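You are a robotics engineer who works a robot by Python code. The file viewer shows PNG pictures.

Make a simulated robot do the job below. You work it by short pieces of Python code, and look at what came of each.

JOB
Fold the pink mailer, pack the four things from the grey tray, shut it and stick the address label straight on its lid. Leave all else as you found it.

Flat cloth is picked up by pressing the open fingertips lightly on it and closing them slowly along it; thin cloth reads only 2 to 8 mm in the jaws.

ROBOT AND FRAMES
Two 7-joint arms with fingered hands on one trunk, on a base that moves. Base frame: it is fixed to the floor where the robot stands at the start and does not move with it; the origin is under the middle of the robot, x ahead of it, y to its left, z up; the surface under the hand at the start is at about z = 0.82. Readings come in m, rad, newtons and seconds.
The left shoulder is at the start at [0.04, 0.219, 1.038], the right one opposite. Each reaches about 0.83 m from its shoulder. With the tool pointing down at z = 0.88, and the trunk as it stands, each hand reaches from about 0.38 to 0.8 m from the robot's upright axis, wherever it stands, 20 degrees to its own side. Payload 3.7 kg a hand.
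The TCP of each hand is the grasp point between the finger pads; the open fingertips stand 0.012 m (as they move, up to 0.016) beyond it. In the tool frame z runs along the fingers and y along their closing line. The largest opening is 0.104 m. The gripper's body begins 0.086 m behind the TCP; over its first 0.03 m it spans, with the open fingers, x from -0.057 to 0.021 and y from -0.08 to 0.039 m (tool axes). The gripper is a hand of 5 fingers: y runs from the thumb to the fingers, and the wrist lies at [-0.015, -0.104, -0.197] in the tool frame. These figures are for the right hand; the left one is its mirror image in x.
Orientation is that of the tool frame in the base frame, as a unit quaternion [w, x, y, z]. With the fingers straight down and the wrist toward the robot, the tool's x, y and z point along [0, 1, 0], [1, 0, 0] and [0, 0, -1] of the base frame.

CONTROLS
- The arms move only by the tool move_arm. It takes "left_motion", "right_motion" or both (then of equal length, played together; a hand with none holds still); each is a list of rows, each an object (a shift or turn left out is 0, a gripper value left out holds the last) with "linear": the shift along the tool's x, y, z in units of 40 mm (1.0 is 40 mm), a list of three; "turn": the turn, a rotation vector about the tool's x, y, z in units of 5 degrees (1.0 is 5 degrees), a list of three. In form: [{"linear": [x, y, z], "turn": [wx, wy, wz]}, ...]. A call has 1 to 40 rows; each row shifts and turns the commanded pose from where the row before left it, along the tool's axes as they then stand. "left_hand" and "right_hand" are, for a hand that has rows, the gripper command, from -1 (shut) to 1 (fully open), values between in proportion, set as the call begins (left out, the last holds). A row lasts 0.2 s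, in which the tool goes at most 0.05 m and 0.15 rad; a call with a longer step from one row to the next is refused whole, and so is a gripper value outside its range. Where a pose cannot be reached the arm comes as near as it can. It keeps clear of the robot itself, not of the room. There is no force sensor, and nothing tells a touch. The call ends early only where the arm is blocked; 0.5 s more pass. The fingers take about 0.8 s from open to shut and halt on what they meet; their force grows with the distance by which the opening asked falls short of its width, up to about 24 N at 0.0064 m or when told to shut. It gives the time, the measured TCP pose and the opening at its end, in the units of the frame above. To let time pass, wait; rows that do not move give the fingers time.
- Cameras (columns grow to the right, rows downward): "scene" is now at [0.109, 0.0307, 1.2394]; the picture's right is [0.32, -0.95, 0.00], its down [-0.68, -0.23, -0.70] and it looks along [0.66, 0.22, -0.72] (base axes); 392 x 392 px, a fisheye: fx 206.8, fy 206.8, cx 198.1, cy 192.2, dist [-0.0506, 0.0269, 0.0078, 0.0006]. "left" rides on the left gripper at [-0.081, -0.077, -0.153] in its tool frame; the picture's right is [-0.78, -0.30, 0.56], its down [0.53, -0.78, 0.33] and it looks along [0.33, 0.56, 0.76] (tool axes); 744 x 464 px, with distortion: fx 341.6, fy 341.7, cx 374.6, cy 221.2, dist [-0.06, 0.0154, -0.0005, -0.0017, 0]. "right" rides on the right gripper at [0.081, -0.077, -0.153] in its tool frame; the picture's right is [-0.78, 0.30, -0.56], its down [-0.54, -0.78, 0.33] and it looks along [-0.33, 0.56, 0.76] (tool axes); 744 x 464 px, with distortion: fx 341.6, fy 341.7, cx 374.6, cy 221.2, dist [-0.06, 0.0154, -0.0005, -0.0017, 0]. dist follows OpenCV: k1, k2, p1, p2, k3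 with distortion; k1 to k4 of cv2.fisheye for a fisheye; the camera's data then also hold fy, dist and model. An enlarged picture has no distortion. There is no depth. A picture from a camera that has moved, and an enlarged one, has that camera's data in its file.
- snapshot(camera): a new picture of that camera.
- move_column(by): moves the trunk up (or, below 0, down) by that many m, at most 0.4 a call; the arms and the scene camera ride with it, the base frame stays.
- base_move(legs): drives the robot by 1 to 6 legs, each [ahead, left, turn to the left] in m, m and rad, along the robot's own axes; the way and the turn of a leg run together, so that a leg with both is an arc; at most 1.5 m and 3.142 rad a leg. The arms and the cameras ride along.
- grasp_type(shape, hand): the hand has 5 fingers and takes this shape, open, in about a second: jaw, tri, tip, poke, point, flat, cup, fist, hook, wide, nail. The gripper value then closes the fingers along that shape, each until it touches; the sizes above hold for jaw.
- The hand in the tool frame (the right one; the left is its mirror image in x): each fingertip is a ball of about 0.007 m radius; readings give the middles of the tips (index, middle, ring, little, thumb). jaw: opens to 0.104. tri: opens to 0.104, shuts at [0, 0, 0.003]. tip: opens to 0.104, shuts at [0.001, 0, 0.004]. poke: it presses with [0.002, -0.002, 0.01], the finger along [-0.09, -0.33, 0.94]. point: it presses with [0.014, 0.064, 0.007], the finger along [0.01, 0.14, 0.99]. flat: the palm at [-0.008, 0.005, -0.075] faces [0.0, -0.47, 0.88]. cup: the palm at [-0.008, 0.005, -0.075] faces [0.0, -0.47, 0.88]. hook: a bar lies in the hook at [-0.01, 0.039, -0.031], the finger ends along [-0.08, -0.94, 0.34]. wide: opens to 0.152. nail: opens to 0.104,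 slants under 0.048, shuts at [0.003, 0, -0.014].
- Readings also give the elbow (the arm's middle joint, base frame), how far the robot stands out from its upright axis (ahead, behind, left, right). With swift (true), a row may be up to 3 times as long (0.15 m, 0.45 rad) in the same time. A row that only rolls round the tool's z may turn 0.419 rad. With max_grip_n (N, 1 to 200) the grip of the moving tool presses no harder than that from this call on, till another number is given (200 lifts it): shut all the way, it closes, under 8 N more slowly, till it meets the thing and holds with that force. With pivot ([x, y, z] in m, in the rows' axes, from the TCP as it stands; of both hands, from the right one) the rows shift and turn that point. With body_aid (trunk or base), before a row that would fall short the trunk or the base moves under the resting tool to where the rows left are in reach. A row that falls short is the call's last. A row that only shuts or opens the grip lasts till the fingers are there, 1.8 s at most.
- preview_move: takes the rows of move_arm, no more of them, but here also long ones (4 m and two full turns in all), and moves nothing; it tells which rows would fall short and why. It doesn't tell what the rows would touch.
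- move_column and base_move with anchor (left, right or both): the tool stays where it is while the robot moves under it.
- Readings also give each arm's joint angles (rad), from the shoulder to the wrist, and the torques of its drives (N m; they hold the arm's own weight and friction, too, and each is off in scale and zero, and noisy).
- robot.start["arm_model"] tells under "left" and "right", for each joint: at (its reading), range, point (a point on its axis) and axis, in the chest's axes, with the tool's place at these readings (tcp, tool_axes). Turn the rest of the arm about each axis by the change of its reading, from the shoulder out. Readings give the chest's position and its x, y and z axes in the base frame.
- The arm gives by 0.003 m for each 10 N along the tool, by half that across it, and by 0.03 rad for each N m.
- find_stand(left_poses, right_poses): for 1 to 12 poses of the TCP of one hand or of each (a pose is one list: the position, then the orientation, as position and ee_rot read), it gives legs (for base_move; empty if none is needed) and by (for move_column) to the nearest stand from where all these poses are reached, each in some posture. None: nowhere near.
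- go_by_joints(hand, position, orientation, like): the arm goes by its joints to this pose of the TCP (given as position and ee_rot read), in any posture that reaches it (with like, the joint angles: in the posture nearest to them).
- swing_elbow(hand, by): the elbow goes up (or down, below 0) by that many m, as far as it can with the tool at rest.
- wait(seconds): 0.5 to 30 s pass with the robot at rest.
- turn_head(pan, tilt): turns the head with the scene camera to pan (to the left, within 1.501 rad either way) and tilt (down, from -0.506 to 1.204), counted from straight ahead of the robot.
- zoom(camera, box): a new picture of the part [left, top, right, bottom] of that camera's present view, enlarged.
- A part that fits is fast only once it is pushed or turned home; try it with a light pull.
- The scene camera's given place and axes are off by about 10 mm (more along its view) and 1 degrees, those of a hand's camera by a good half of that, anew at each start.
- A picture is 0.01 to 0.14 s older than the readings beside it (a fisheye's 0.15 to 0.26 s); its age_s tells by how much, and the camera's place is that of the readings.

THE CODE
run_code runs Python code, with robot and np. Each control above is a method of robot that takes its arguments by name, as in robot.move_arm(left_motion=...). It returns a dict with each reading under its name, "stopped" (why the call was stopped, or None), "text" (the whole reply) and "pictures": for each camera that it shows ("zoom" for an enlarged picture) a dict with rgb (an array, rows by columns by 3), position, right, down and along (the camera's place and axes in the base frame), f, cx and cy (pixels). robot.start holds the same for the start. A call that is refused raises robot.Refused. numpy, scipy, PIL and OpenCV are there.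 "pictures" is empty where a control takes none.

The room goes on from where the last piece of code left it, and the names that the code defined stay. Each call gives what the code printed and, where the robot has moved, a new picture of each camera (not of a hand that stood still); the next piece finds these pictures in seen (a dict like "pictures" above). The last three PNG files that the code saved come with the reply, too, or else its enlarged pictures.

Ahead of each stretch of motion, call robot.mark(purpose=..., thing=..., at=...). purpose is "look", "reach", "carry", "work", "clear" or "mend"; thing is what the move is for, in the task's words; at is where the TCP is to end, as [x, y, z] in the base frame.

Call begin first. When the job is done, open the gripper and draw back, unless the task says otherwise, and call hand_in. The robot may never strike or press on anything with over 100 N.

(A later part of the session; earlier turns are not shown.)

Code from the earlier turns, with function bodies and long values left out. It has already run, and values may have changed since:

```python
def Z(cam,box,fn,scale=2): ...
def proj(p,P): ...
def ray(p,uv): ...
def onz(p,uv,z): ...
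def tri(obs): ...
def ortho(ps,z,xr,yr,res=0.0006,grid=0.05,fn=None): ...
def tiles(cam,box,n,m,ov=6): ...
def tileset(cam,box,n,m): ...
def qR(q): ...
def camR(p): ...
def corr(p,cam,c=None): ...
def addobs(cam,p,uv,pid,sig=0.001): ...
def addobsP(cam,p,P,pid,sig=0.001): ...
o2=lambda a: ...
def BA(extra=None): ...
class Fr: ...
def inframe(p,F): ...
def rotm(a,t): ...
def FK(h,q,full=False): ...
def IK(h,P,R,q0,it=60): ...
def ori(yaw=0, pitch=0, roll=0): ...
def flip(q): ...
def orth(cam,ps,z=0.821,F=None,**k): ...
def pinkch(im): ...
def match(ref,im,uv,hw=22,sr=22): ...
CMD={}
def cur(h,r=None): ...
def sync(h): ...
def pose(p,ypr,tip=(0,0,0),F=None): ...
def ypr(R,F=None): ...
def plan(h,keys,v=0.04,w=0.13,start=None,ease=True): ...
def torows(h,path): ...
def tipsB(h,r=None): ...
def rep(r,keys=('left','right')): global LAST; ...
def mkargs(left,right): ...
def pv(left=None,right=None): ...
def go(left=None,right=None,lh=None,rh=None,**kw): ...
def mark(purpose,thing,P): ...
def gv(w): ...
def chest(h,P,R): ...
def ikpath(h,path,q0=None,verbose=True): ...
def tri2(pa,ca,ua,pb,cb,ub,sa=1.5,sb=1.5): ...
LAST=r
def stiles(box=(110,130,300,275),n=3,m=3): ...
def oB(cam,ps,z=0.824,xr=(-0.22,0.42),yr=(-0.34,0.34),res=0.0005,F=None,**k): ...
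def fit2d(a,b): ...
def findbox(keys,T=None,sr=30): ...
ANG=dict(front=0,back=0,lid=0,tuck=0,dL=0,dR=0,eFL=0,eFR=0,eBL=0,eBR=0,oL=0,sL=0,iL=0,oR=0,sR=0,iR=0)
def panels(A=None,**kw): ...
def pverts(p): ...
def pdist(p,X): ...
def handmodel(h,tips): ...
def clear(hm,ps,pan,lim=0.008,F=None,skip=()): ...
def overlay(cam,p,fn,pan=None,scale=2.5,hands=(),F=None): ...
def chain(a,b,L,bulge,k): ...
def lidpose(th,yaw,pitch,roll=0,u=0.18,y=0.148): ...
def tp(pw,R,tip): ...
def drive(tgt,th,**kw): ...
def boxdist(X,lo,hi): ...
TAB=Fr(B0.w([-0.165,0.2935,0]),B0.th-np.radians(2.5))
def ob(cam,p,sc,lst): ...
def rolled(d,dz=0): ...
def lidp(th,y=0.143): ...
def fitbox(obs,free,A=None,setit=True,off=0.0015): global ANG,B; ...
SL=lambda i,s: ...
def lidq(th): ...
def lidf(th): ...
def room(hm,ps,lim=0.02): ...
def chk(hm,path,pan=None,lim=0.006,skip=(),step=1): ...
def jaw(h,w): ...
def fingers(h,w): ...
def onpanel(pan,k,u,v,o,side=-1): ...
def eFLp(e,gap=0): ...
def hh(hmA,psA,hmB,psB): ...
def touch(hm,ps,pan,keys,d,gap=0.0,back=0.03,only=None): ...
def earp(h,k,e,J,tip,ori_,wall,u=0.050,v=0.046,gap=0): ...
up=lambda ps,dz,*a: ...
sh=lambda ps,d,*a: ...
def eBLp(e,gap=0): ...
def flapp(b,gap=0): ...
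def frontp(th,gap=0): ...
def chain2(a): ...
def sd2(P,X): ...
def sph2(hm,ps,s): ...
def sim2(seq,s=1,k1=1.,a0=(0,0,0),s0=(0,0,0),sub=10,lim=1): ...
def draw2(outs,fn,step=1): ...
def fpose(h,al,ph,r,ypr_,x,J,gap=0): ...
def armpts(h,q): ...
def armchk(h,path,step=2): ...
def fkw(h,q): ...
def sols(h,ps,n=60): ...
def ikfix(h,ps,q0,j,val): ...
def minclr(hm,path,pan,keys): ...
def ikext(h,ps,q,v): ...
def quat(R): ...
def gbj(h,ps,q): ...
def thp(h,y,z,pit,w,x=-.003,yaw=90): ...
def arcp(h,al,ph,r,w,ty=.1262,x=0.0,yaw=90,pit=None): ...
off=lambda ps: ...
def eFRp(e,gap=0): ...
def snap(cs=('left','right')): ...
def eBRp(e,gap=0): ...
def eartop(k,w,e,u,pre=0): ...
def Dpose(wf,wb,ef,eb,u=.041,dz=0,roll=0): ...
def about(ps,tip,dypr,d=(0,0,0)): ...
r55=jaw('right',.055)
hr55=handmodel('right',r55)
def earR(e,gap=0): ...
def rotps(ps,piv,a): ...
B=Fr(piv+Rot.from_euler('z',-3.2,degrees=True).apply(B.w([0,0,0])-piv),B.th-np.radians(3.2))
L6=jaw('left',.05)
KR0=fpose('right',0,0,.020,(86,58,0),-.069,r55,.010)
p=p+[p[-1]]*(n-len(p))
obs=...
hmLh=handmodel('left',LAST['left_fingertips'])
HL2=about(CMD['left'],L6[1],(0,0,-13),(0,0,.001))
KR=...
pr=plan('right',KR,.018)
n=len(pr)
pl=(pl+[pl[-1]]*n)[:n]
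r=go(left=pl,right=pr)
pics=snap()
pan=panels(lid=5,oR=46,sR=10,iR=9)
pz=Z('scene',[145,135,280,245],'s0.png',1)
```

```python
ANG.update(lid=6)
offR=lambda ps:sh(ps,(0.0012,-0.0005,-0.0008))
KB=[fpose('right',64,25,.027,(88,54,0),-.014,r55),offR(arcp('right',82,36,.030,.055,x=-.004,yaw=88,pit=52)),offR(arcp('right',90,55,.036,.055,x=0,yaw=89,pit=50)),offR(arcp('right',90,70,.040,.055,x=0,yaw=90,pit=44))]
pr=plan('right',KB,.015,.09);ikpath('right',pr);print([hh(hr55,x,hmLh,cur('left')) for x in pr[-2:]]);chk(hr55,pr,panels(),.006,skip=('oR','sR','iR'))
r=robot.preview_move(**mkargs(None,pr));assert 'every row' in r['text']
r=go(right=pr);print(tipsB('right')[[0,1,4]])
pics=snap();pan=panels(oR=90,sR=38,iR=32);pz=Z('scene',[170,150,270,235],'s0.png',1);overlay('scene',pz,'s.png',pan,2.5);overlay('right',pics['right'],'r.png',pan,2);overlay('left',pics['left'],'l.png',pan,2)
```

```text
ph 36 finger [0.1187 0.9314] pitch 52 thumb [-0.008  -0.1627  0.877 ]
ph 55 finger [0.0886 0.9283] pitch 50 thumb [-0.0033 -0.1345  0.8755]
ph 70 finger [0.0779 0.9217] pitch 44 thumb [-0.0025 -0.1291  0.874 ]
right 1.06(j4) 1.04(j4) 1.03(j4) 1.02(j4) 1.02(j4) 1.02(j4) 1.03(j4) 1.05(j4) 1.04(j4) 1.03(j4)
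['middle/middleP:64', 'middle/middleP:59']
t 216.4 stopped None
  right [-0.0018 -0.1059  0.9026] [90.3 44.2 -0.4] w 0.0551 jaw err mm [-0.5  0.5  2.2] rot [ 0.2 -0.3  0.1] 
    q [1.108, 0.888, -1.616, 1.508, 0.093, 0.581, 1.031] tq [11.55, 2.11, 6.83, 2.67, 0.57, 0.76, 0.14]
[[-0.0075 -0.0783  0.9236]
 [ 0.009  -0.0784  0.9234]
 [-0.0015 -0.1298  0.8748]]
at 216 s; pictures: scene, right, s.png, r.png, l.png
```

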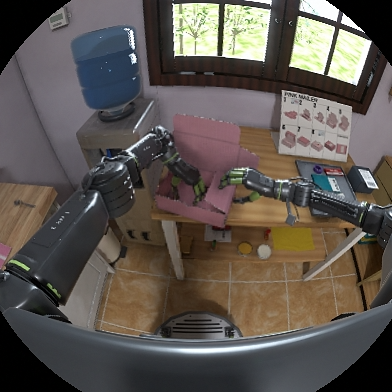

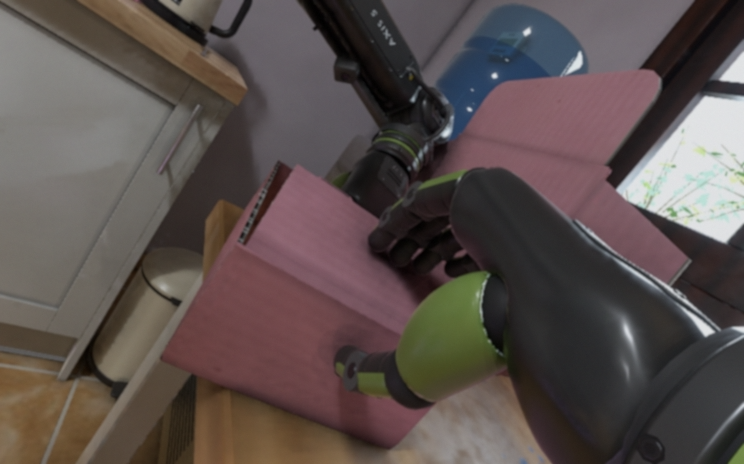

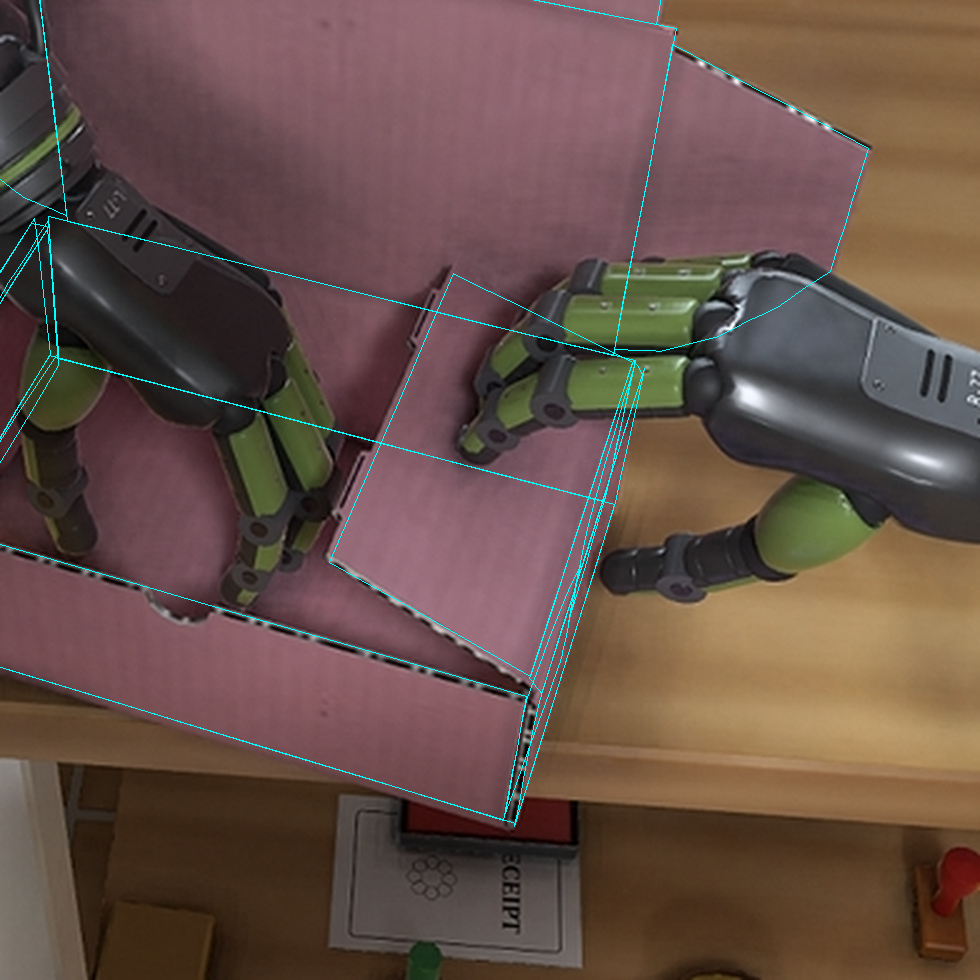

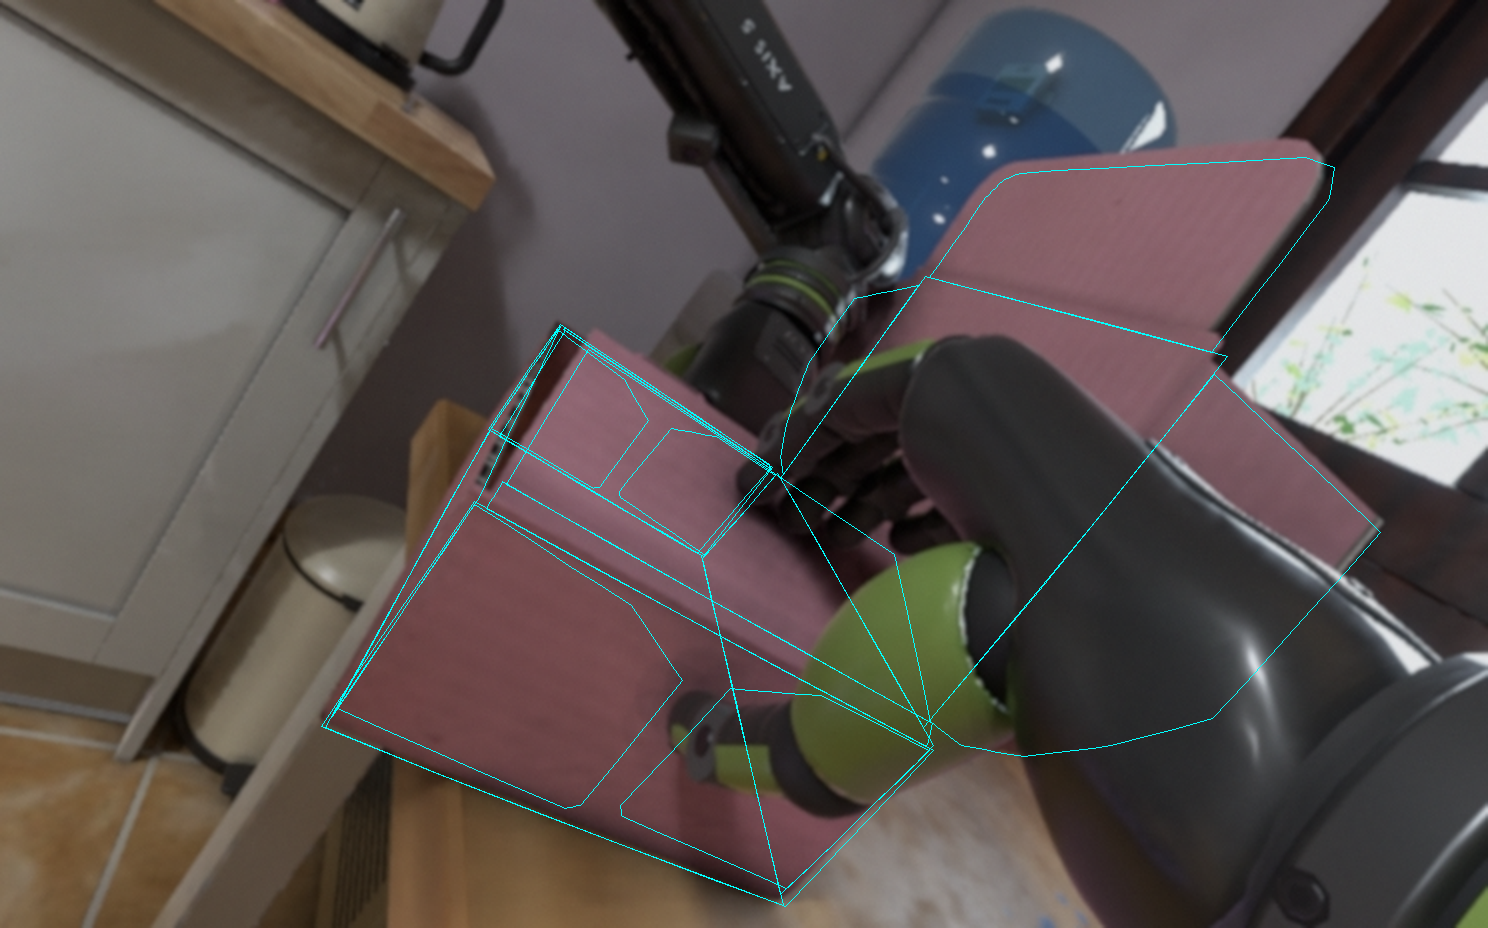

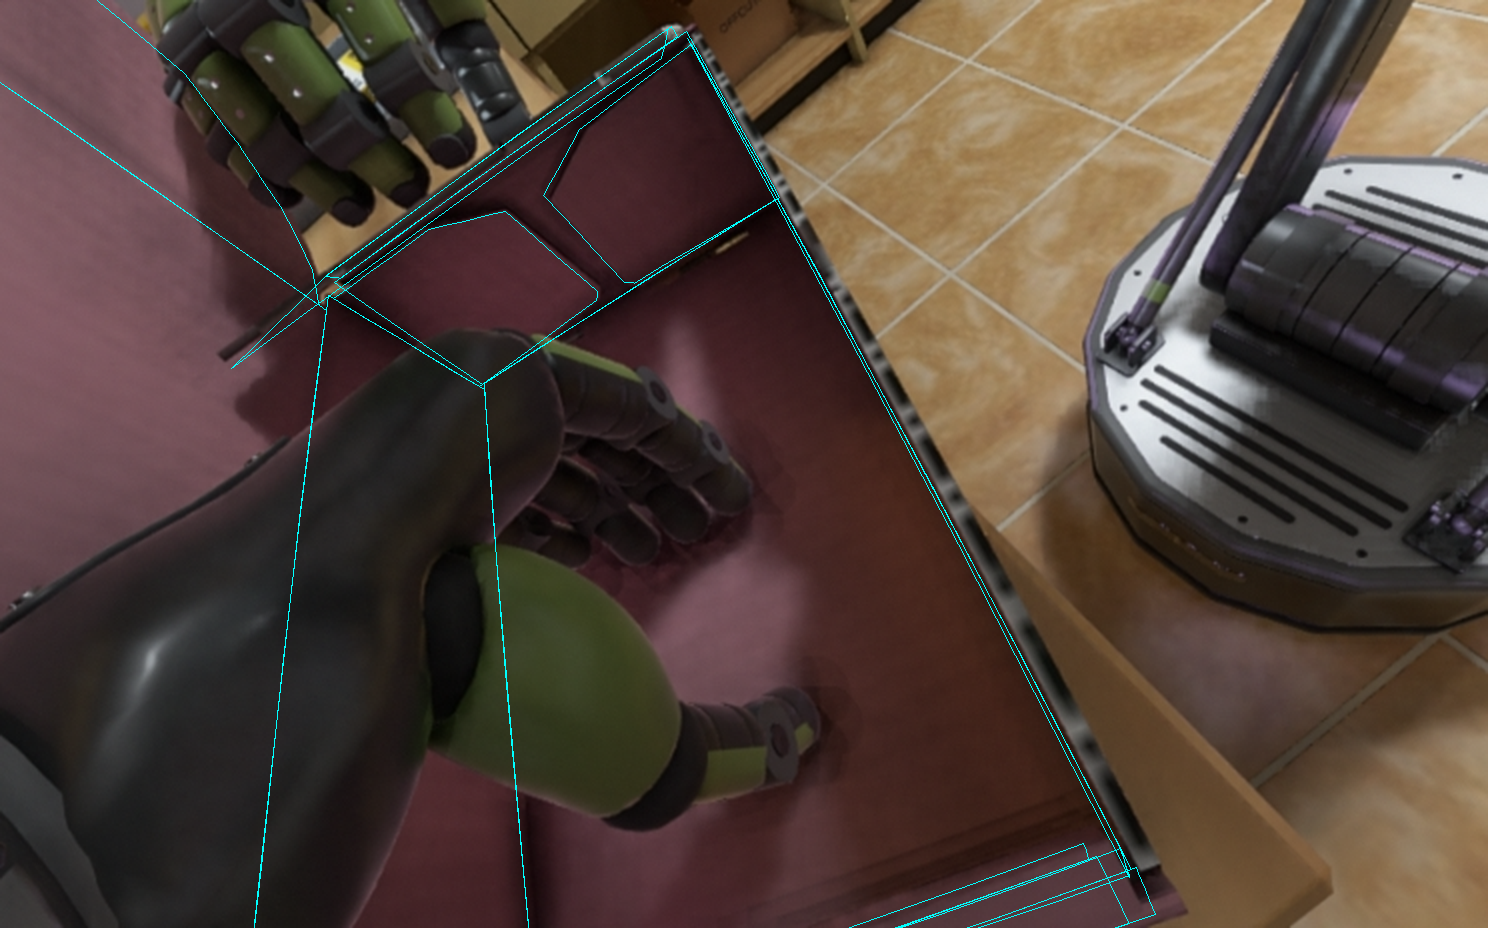

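```python
pan=panels(oR=90,sR=50,iR=45);print(clear(hmLh,cur('left'),pan,.02,skip=('floor','lid','dL','tuck')))
mark('work','right inner wall of the pink mailer',B.w([0,-.113,.85]))
KB=[offR(arcp('right',90,88,.042,.055,x=.002)),offR(arcp('right',90,108,.043,.055,x=.003)),offR(arcp('right',90,126,.046,.055,ty=.131,x=.004))]
r=go(right=plan('right',KB,.009,.08),max_grip_n=10);print(tipsB('right')[[0,1,4]])
e=B.R.T@(cur('right')[0]-CMD['right'][0]);assert np.linalg.norm(e)<.005
for ph,rr,w,ty in((143,.048,.042,.130),(157,.049,.030,.129)):
    r=go(right=plan('right',[offR(arcp('right',90,ph,rr,w,ty=ty,x=.006))],.008,.1),rh=gv(w));print(tipsB('right')[[0,1,4]])
pics=snap();pan=panels(oR=90,sR=82,iR=75);pz=Z('scene',[170,150,270,235],'s0.png',1);overlay('scene',pz,'s.png',pan,2.5);overlay('right',pics['right'],'r.png',pan,2);overlay('left',pics['left'],'l.png',pan,2)
```

```text
ph 88 finger [0.0701 0.9092] pitch 37.8 thumb [-0.0005 -0.1262  0.8672]
ph 108 finger [0.0677 0.893 ] pitch 34.3 thumb [ 0.0005 -0.1262  0.8546]
ph 126 finger [0.0686 0.8771] pitch 28.0 thumb [ 0.0015 -0.131   0.8453]
t 218.1 stopped None
  right [ 0.0008 -0.1007  0.8667] [89.9 28.4 -0.4] w 0.0561 jaw err mm [-1.9  1.1  2.5] rot [ 0.4 -0.3 -0.3] 
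    q [1.354, 0.801, -1.915, 1.506, -0.068, 0.412, 1.29] tq [13.34, 0.91, 5.97, 0.14, 0.3, 0.05, 0.13]
[[-0.0047 -0.0683  0.8794]
 [ 0.0115 -0.068   0.8801]
 [ 0.0008 -0.1313  0.8465]]
ph 143 finger [0.0749 0.863 ] pitch 16.1 thumb [ 0.0035 -0.13    0.8484]
t 219.4 stopped None
  right [ 0.0034 -0.1028  0.8616] [90.2 16.2 -0.2] w 0.0403 jaw err mm [-1.3  0.8  2.6] rot [ 0.1 -0.2  0.1] 
    q [1.611, 0.679, -2.215, 1.527, -0.138, 0.33, 1.529] tq [14.44, -0.24, 5.81, -0.12, 0.3, -0.04, 0.1]
[[-0.003  -0.0743  0.866 ]
 [ 0.0147 -0.0725  0.8661]
 [ 0.0039 -0.125   0.8519]]
ph 157 finger [0.0835 0.8537] pitch 2 thumb [ 0.0035 -0.1285  0.8532]
t 220.7 stopped None
  right [ 0.0035 -0.1052  0.8571] [89.8  2.3 -0.3] w 0.0283 jaw err mm [-1.2  1.   0.3] rot [ 0.3 -0.3 -0.2] 
    q [1.833, 0.452, -2.512, 1.522, -0.138, 0.302, 1.77] tq [17.12, -0.95, 6.81, -1.59, 0.54, -0.32, 0.15]
[[-0.0024 -0.0835  0.8541]
 [ 0.0141 -0.0833  0.854 ]
 [ 0.0028 -0.1232  0.854 ]]
at 221 s; pictures: scene, right, s.png, r.png, l.png
```

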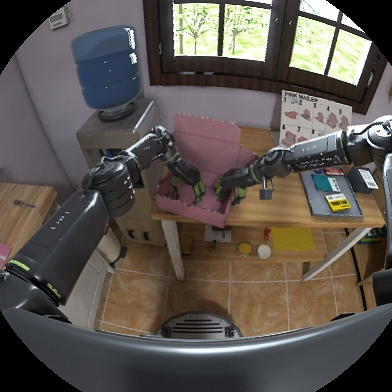

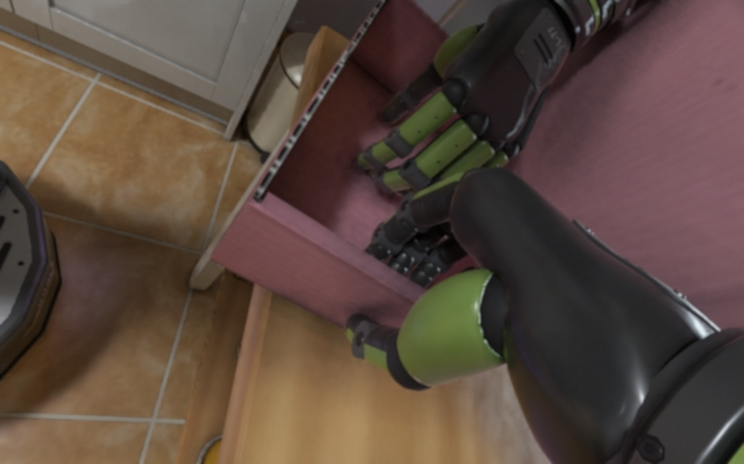

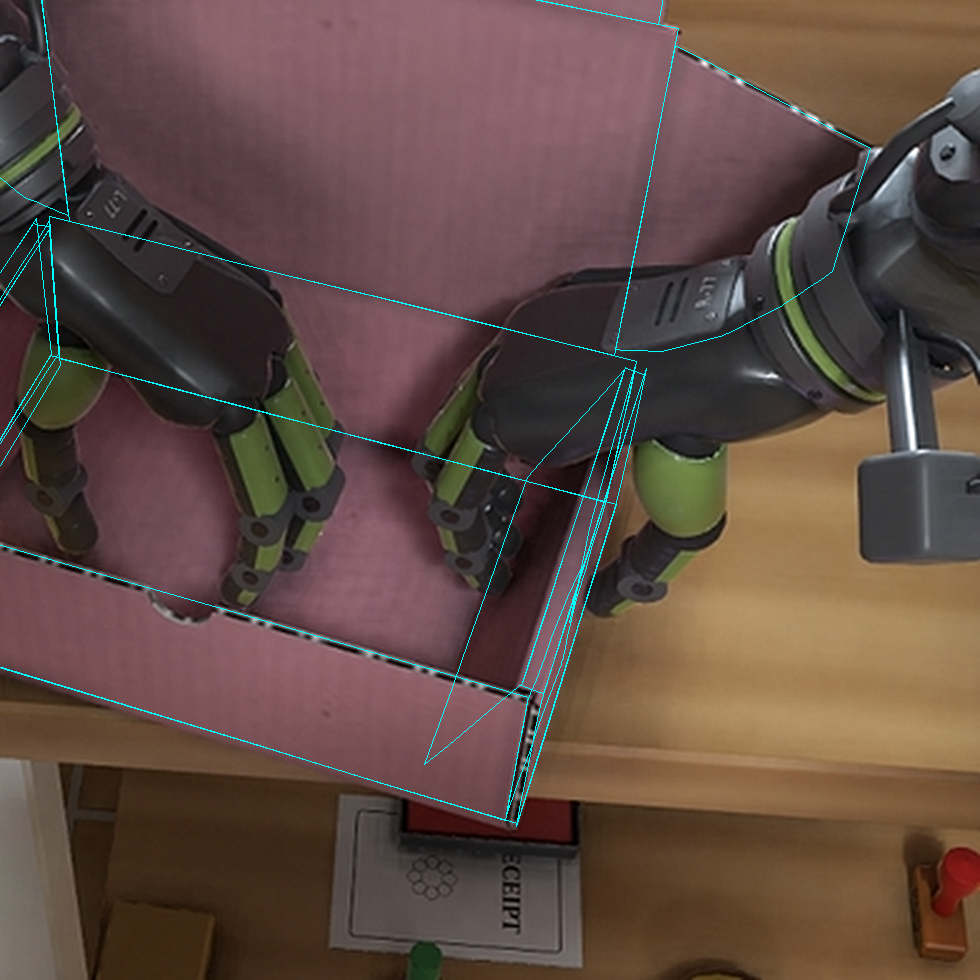

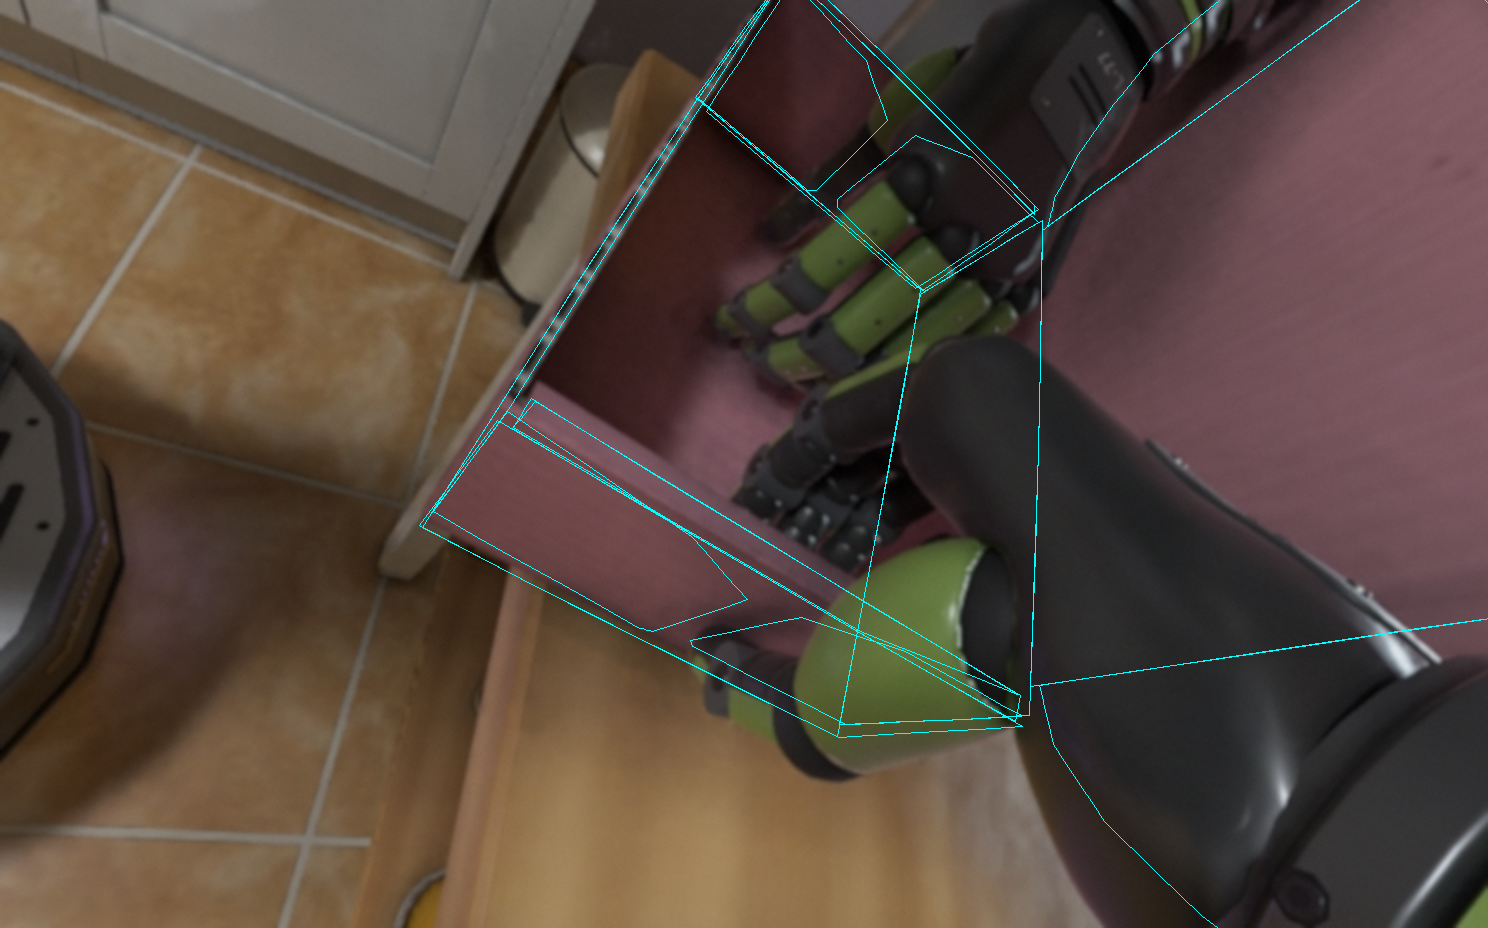

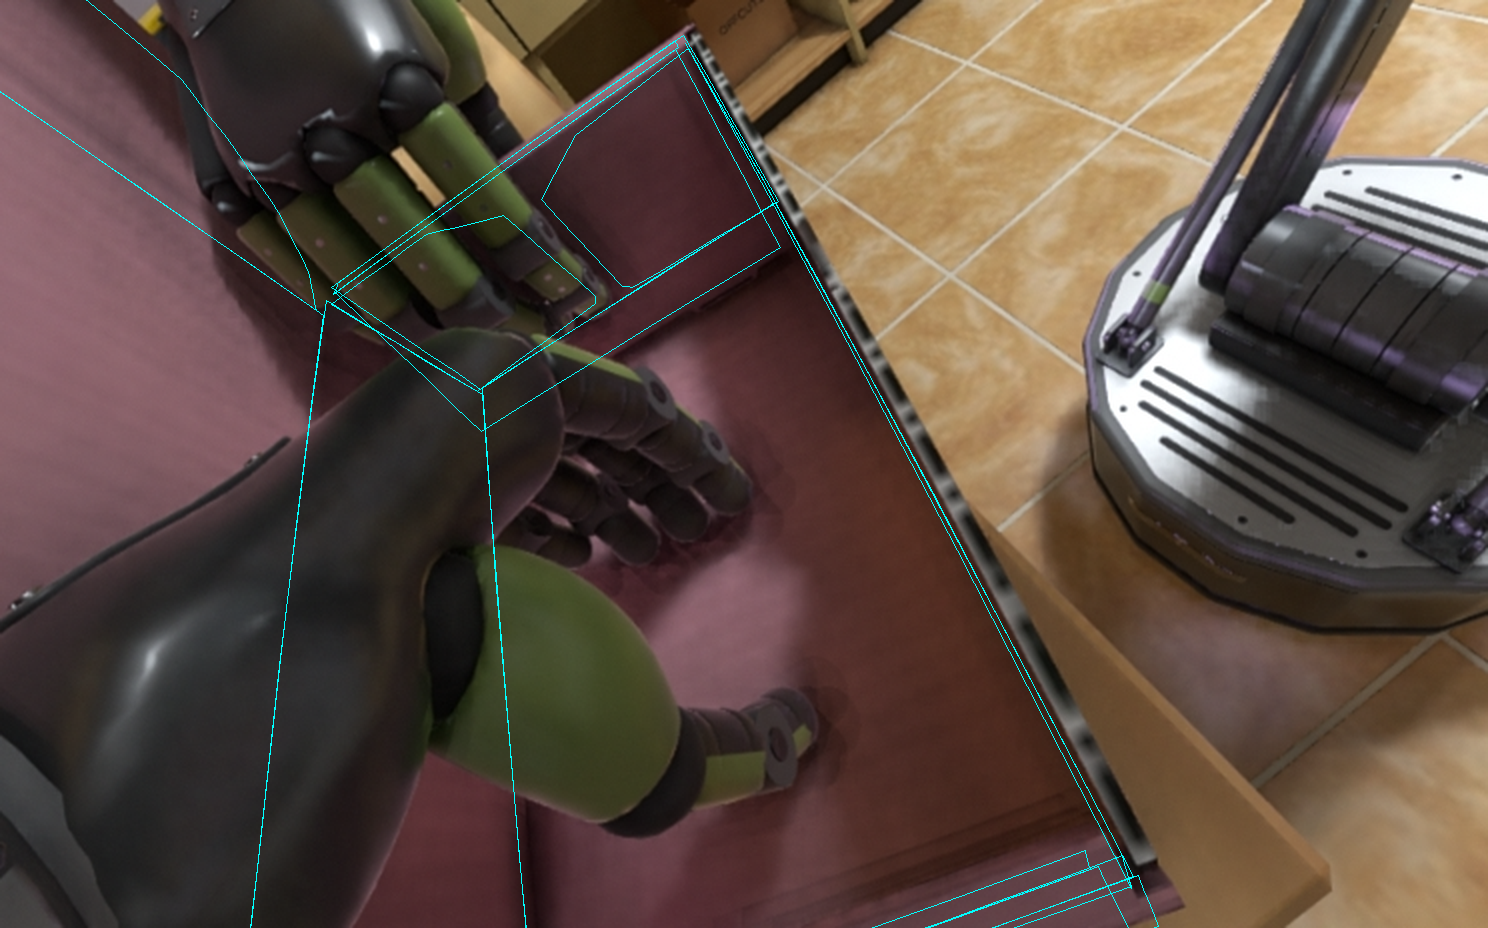

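```python
P7=pose((.006,-.1165,.849),(90,2,0))
r=go(right=plan('right',[P7],.005)+[P7]*2,rh=-1,max_grip_n=14);print(tipsB('right')[[0,1,2,4]])
hmRp=handmodel('right',r['right_fingertips']);L65=jaw('left',.06);hmL65=handmodel('left',L65)
T0=pose((-.037,-.1105,.8965+.007+.014),(-5,24,4),L65[0]);c=cur('left')
k=[(up(c,.03)[0],about(c,L6[1],(0,0,4))[1]),pose((-.03,.025,.925),(-70,8,0)),pose((-.06,-.02,.935),(-35,18,2)),sh(T0,(-.012,.035,.008)),T0];p=plan('left',k,.04);chk(hmL65,p,panels(oR=90,sR=85,iR=95),.006);print([hh(hmL65,x,hmRp,cur('right')) for x in p[-5:]]);ikpath('left',p)
r=robot.preview_move(**mkargs(p,None));print(r['text'][:200]);pl=Z('left',[230,0,450,220],'l.png',2)
```

```text
t 222.3 stopped None
  right [ 0.0033 -0.1133  0.8542] [89.8  2.5 -0.4] w 0.0254 jaw err mm [-2.7  3.2  5.2] rot [ 0.5 -0.4 -0.2] 
    q [1.82, 0.476, -2.503, 1.524, -0.143, 0.304, 1.747] tq [12.16, 0.5, 2.81, -1.97, -0.18, -0.11, -0.01]
[[-0.002  -0.093   0.8525]
 [ 0.0144 -0.0923  0.8516]
 [ 0.0304 -0.0925  0.8555]
 [ 0.0021 -0.1248  0.8524]]
  row 0 wrist/dL:-14 wrist/lid:-2 wrist/tuck:3 middle/table:11
['index/palm:35', 'index/palm:34', 'index/palm:31', 'middleM/palm:20', 'middleM/palm:6']
left X0.12(j4) 0.60(j2) 0.73(j2) 0.85(j2) 0.84(j7) 0.67(j7) 0.45(j7) 0.11(j7) 0.00(j7) 0.18(j7) 0.18(j5) X0.00(j5) X0.00(j5) X0.00(j5) X0.00(j5) X0.00(j5)
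every row is in reach
left fingertips at the last pose, as now bent (base frame): [[0.207, 0.43, 0.914], [0.207, 0.447, 0.915], [0.204, 0.464, 0.919], [0.201, 0.477, 0.933], [0.149, 0.437, 0.884]]
at 222 s; pictures: scene, right, l.png
```

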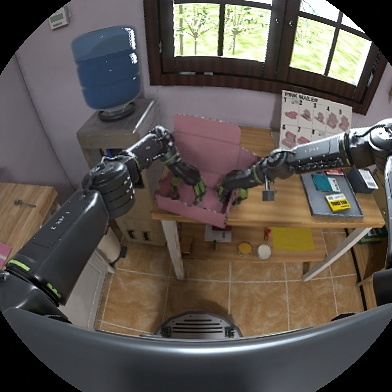

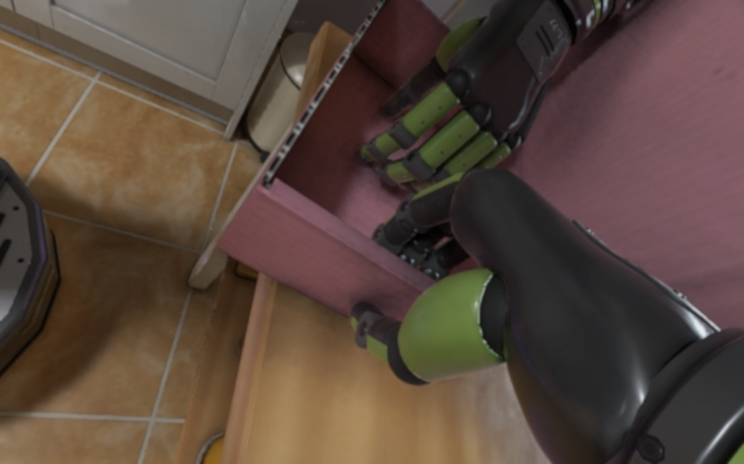

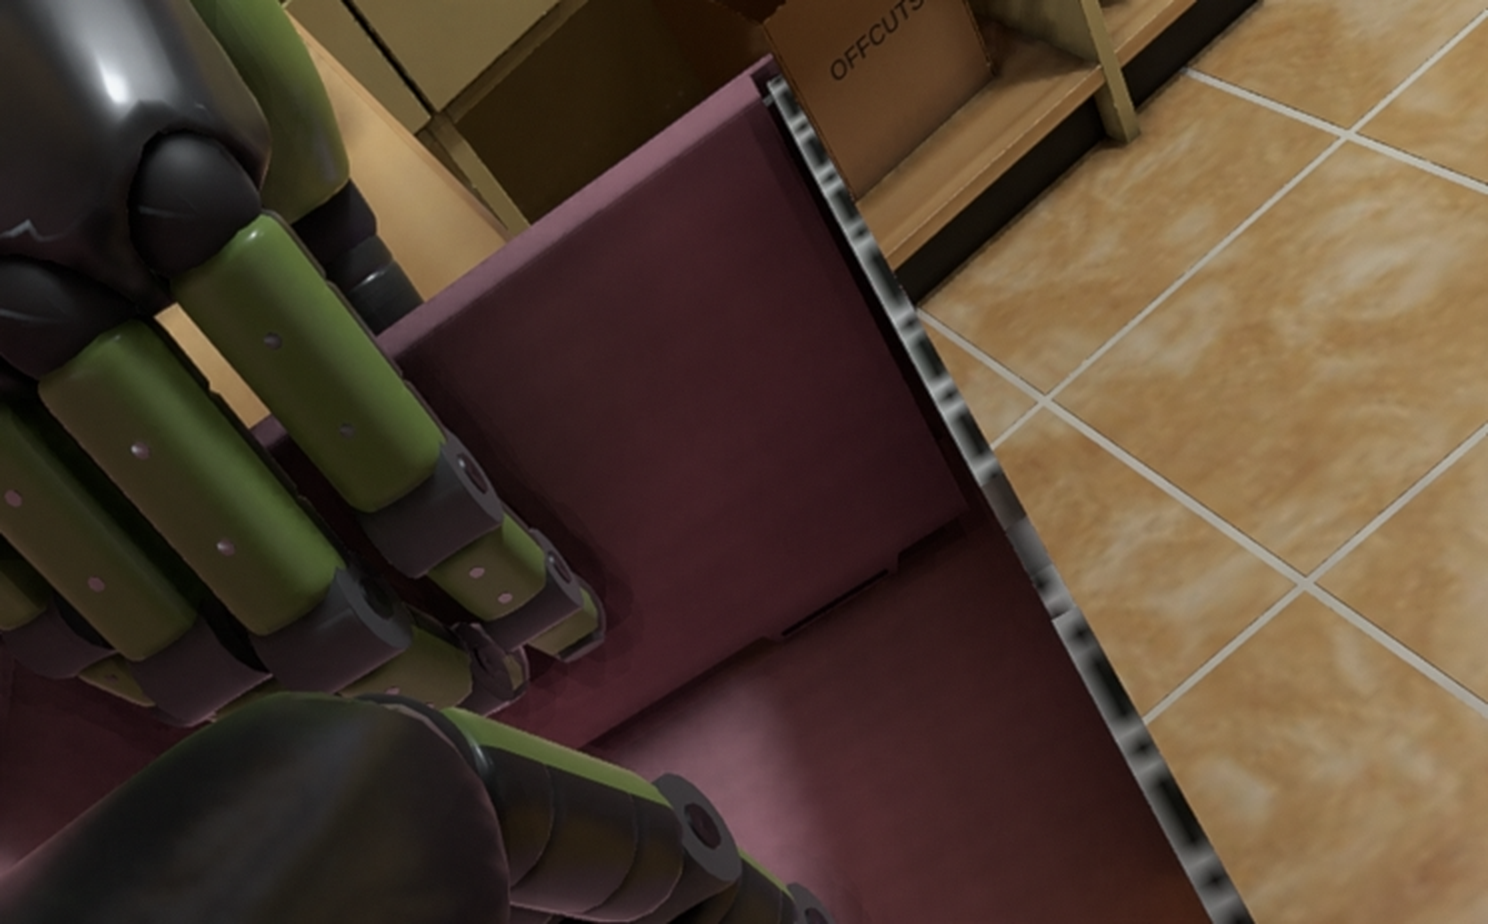

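```python
P7=pose((.006,-.1165,.8555),(90,2,0))
r=go(right=[P7]*4,rh=-1,max_grip_n=18);print(tipsB('right')[[0,1,2,4]]);pl=Z('left',[230,0,450,220],'l.png',2)
```

```text
t 223.2 stopped None
  right [ 0.0046 -0.1137  0.856 ] [89.8  2.3 -0.4] w 0.0214 jaw err mm [-1.4  2.8  0.5] rot [ 0.3 -0.4 -0.2] 
    q [1.831, 0.476, -2.512, 1.532, -0.143, 0.305, 1.752] tq [16.97, 0.76, 5.25, -1.94, 0.24, -0.07, 0.11]
[[-0.0013 -0.0942  0.8528]
 [ 0.0154 -0.0946  0.8527]
 [ 0.0314 -0.095   0.8568]
 [ 0.0043 -0.1244  0.8551]]
at 223 s; pictures: scene, right, l.png
```

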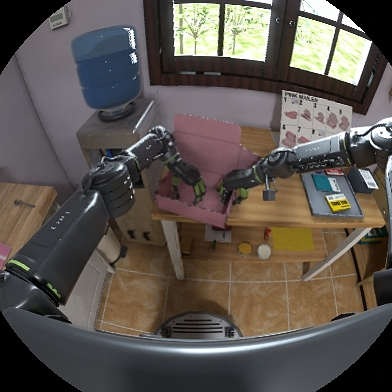

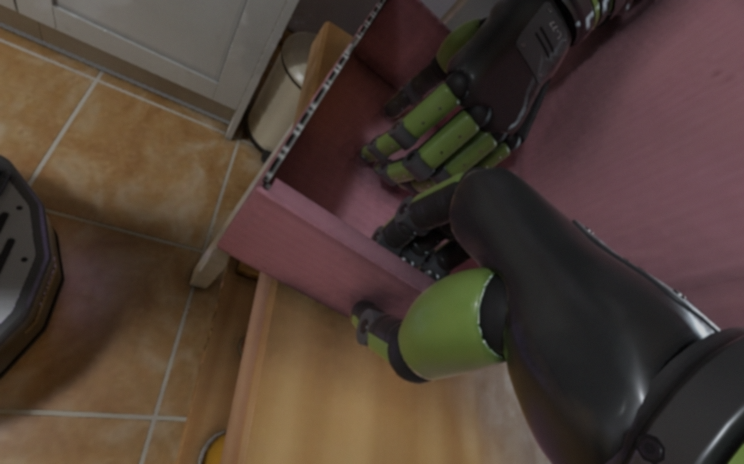

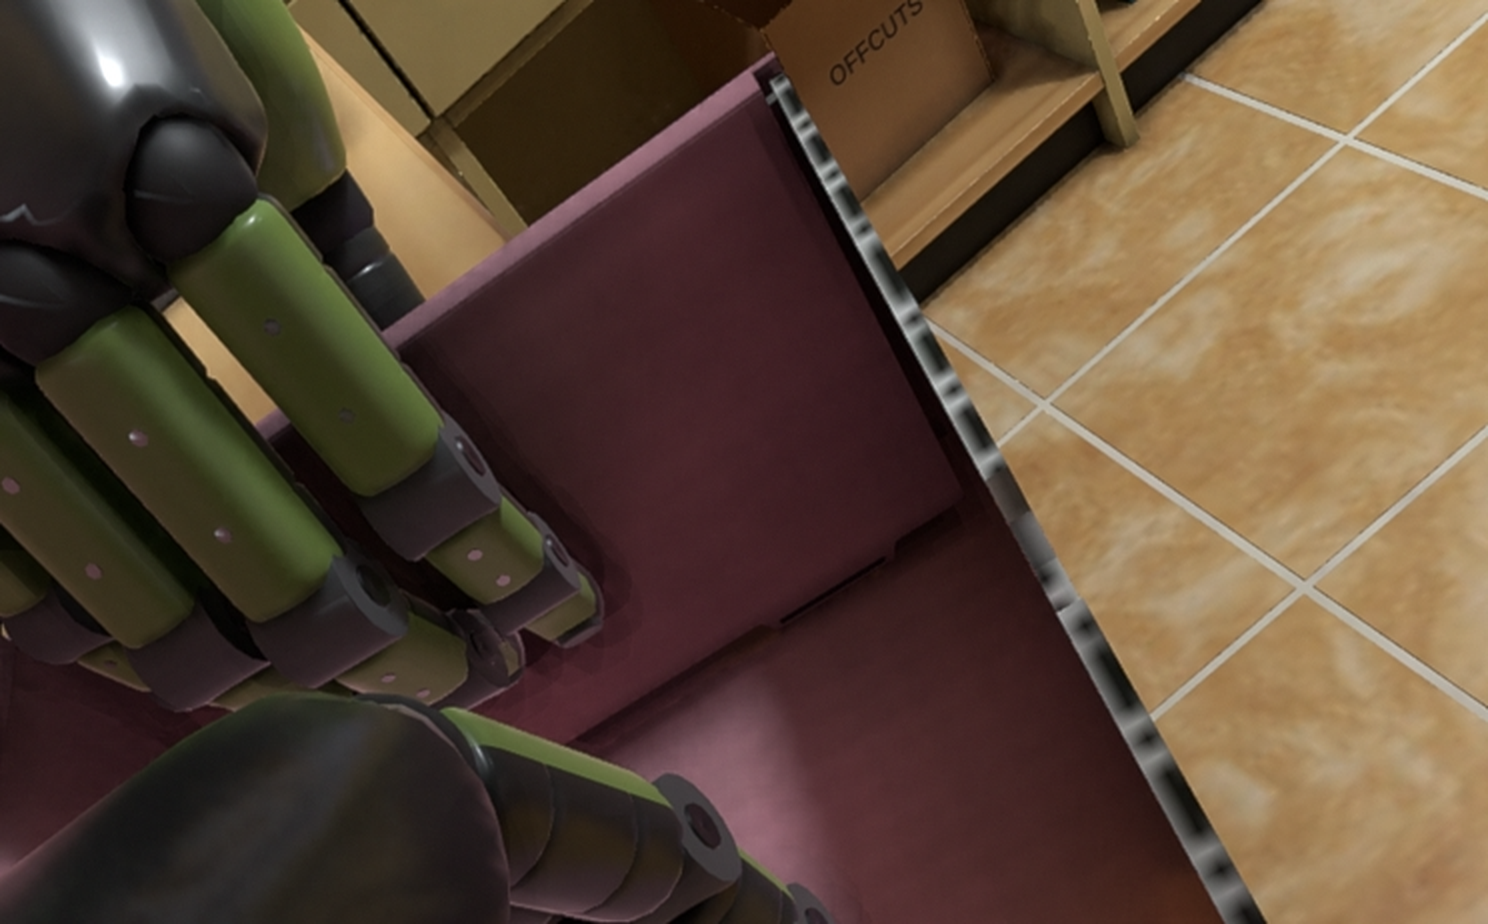

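```python
r=go(right=[P7]*5,rh=-1,max_grip_n=200);print(tipsB('right')[[0,1,2,4]]);pl=Z('left',[230,0,450,220],'l.png',2);pr=Z('right',[220,150,420,300],'r.png',2)
```

```text
t 225.3 stopped None
  right [ 0.0056 -0.117   0.8558] [89.7  2.2 -0.3] w 0.0112 jaw err mm [-0.4 -0.5  0.3] rot [ 0.2 -0.3 -0.3] 
    q [1.833, 0.478, -2.513, 1.531, -0.143, 0.307, 1.754] tq [16.99, -1.42, 7.54, -1.5, 0.66, -0.29, 0.18]
[[-0.0008 -0.1038  0.8531]
 [ 0.0168 -0.1045  0.8529]
 [ 0.0328 -0.1029  0.8574]
 [ 0.0044 -0.1241  0.8547]]
at 225 s; pictures: scene, right, l.png, r.png
```

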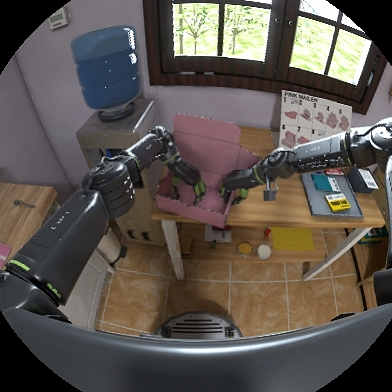

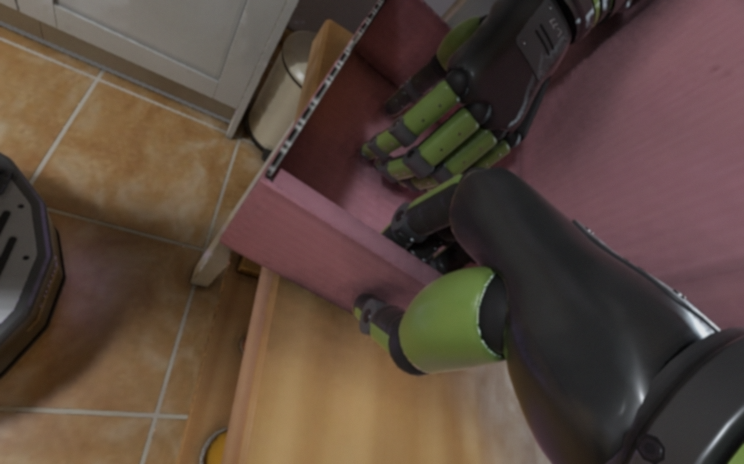

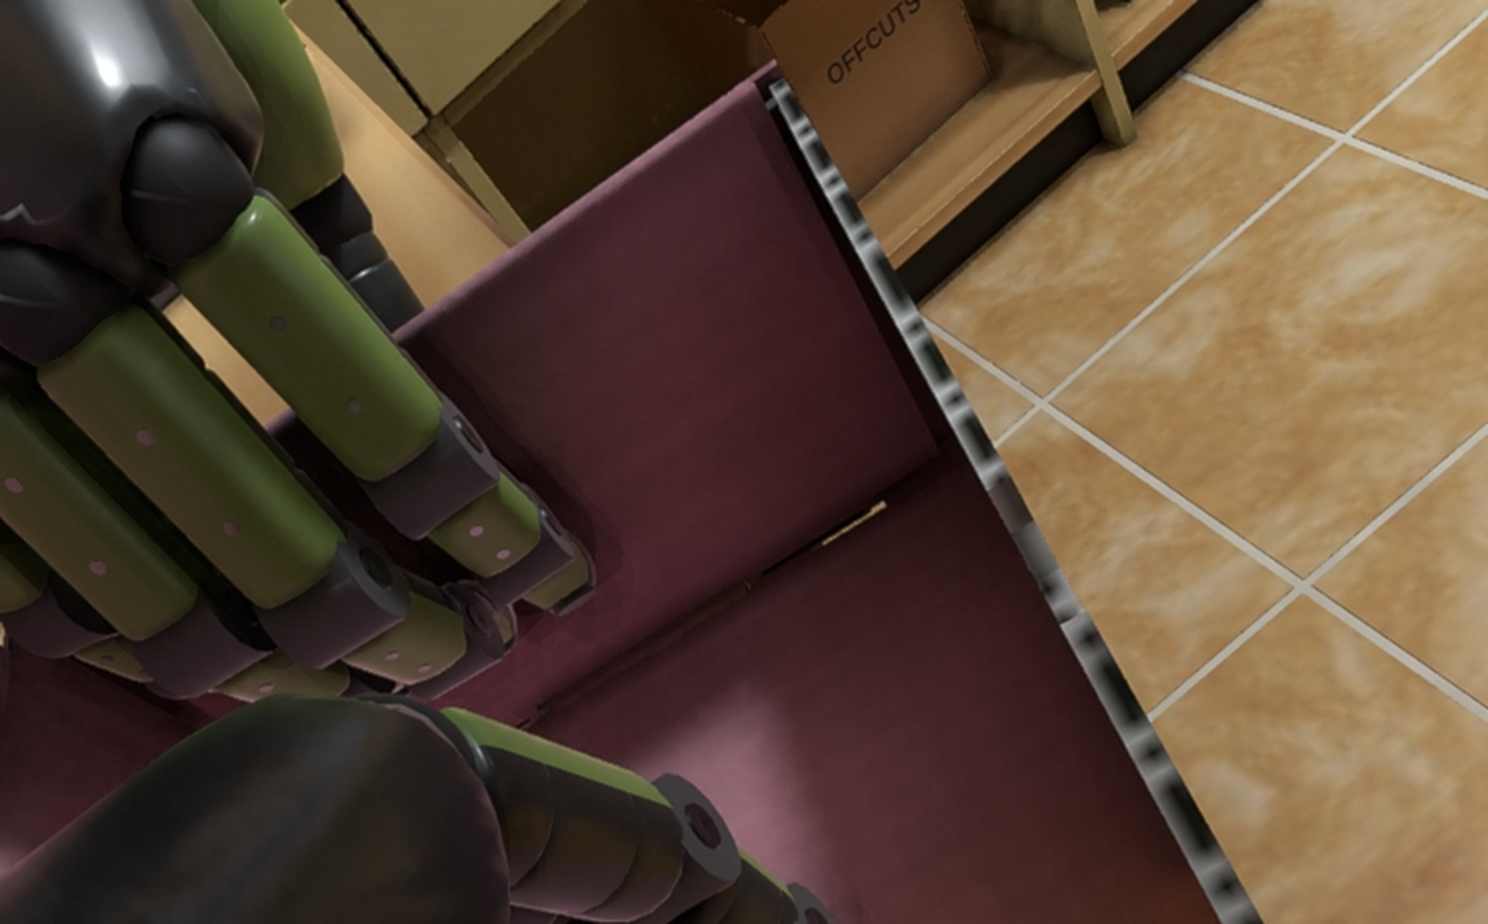

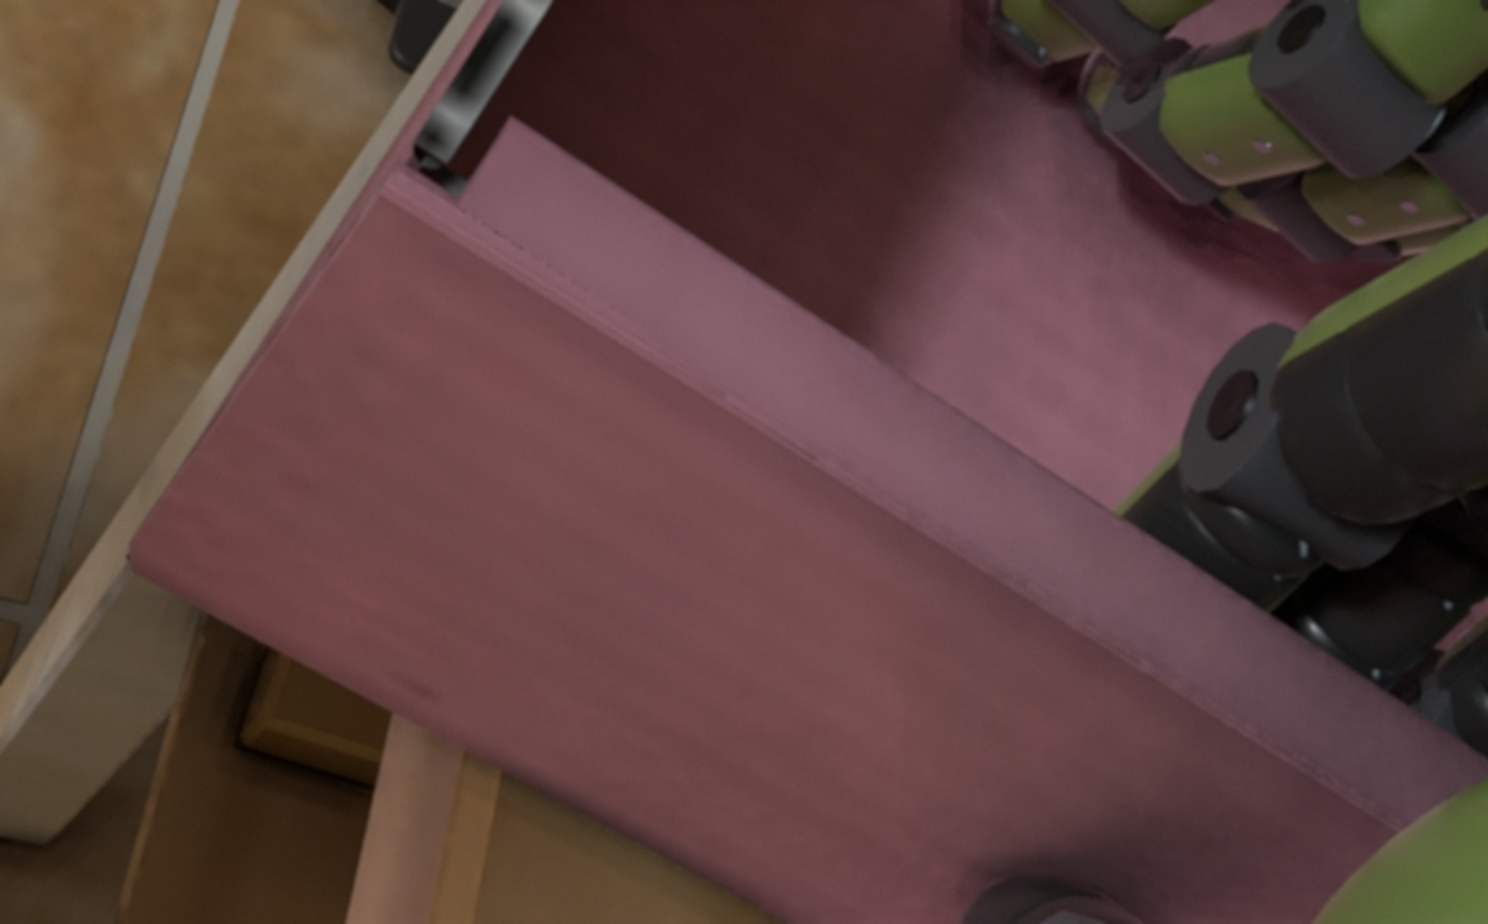

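```python
r=go(right=[P7],rh=gv(.028));print(tipsB('right')[[0,1,2,4]]);pl=Z('left',[300,90,410,170],'l.png',2);pr=Z('right',[220,150,420,300],'r.png',1);pz=Z('scene',[200,180,245,225],'s.png',2)
```

```text
t 226.6 stopped None
  right [ 0.0044 -0.1163  0.8566] [89.7  2.2 -0.4] w 0.0285 jaw err mm [-1.6  0.2  1.1] rot [ 0.2 -0.4 -0.3] 
    q [1.834, 0.476, -2.515, 1.532, -0.143, 0.305, 1.754] tq [15.52, -0.76, 6.0, -1.43, 0.4, 0.11, 0.18]
[[-0.0011 -0.0953  0.8528]
 [ 0.0157 -0.0955  0.8533]
 [ 0.0315 -0.0951  0.8581]
 [ 0.0043 -0.1386  0.8527]]
at 227 s; pictures: scene, right, l.png, r.png, s.png
```

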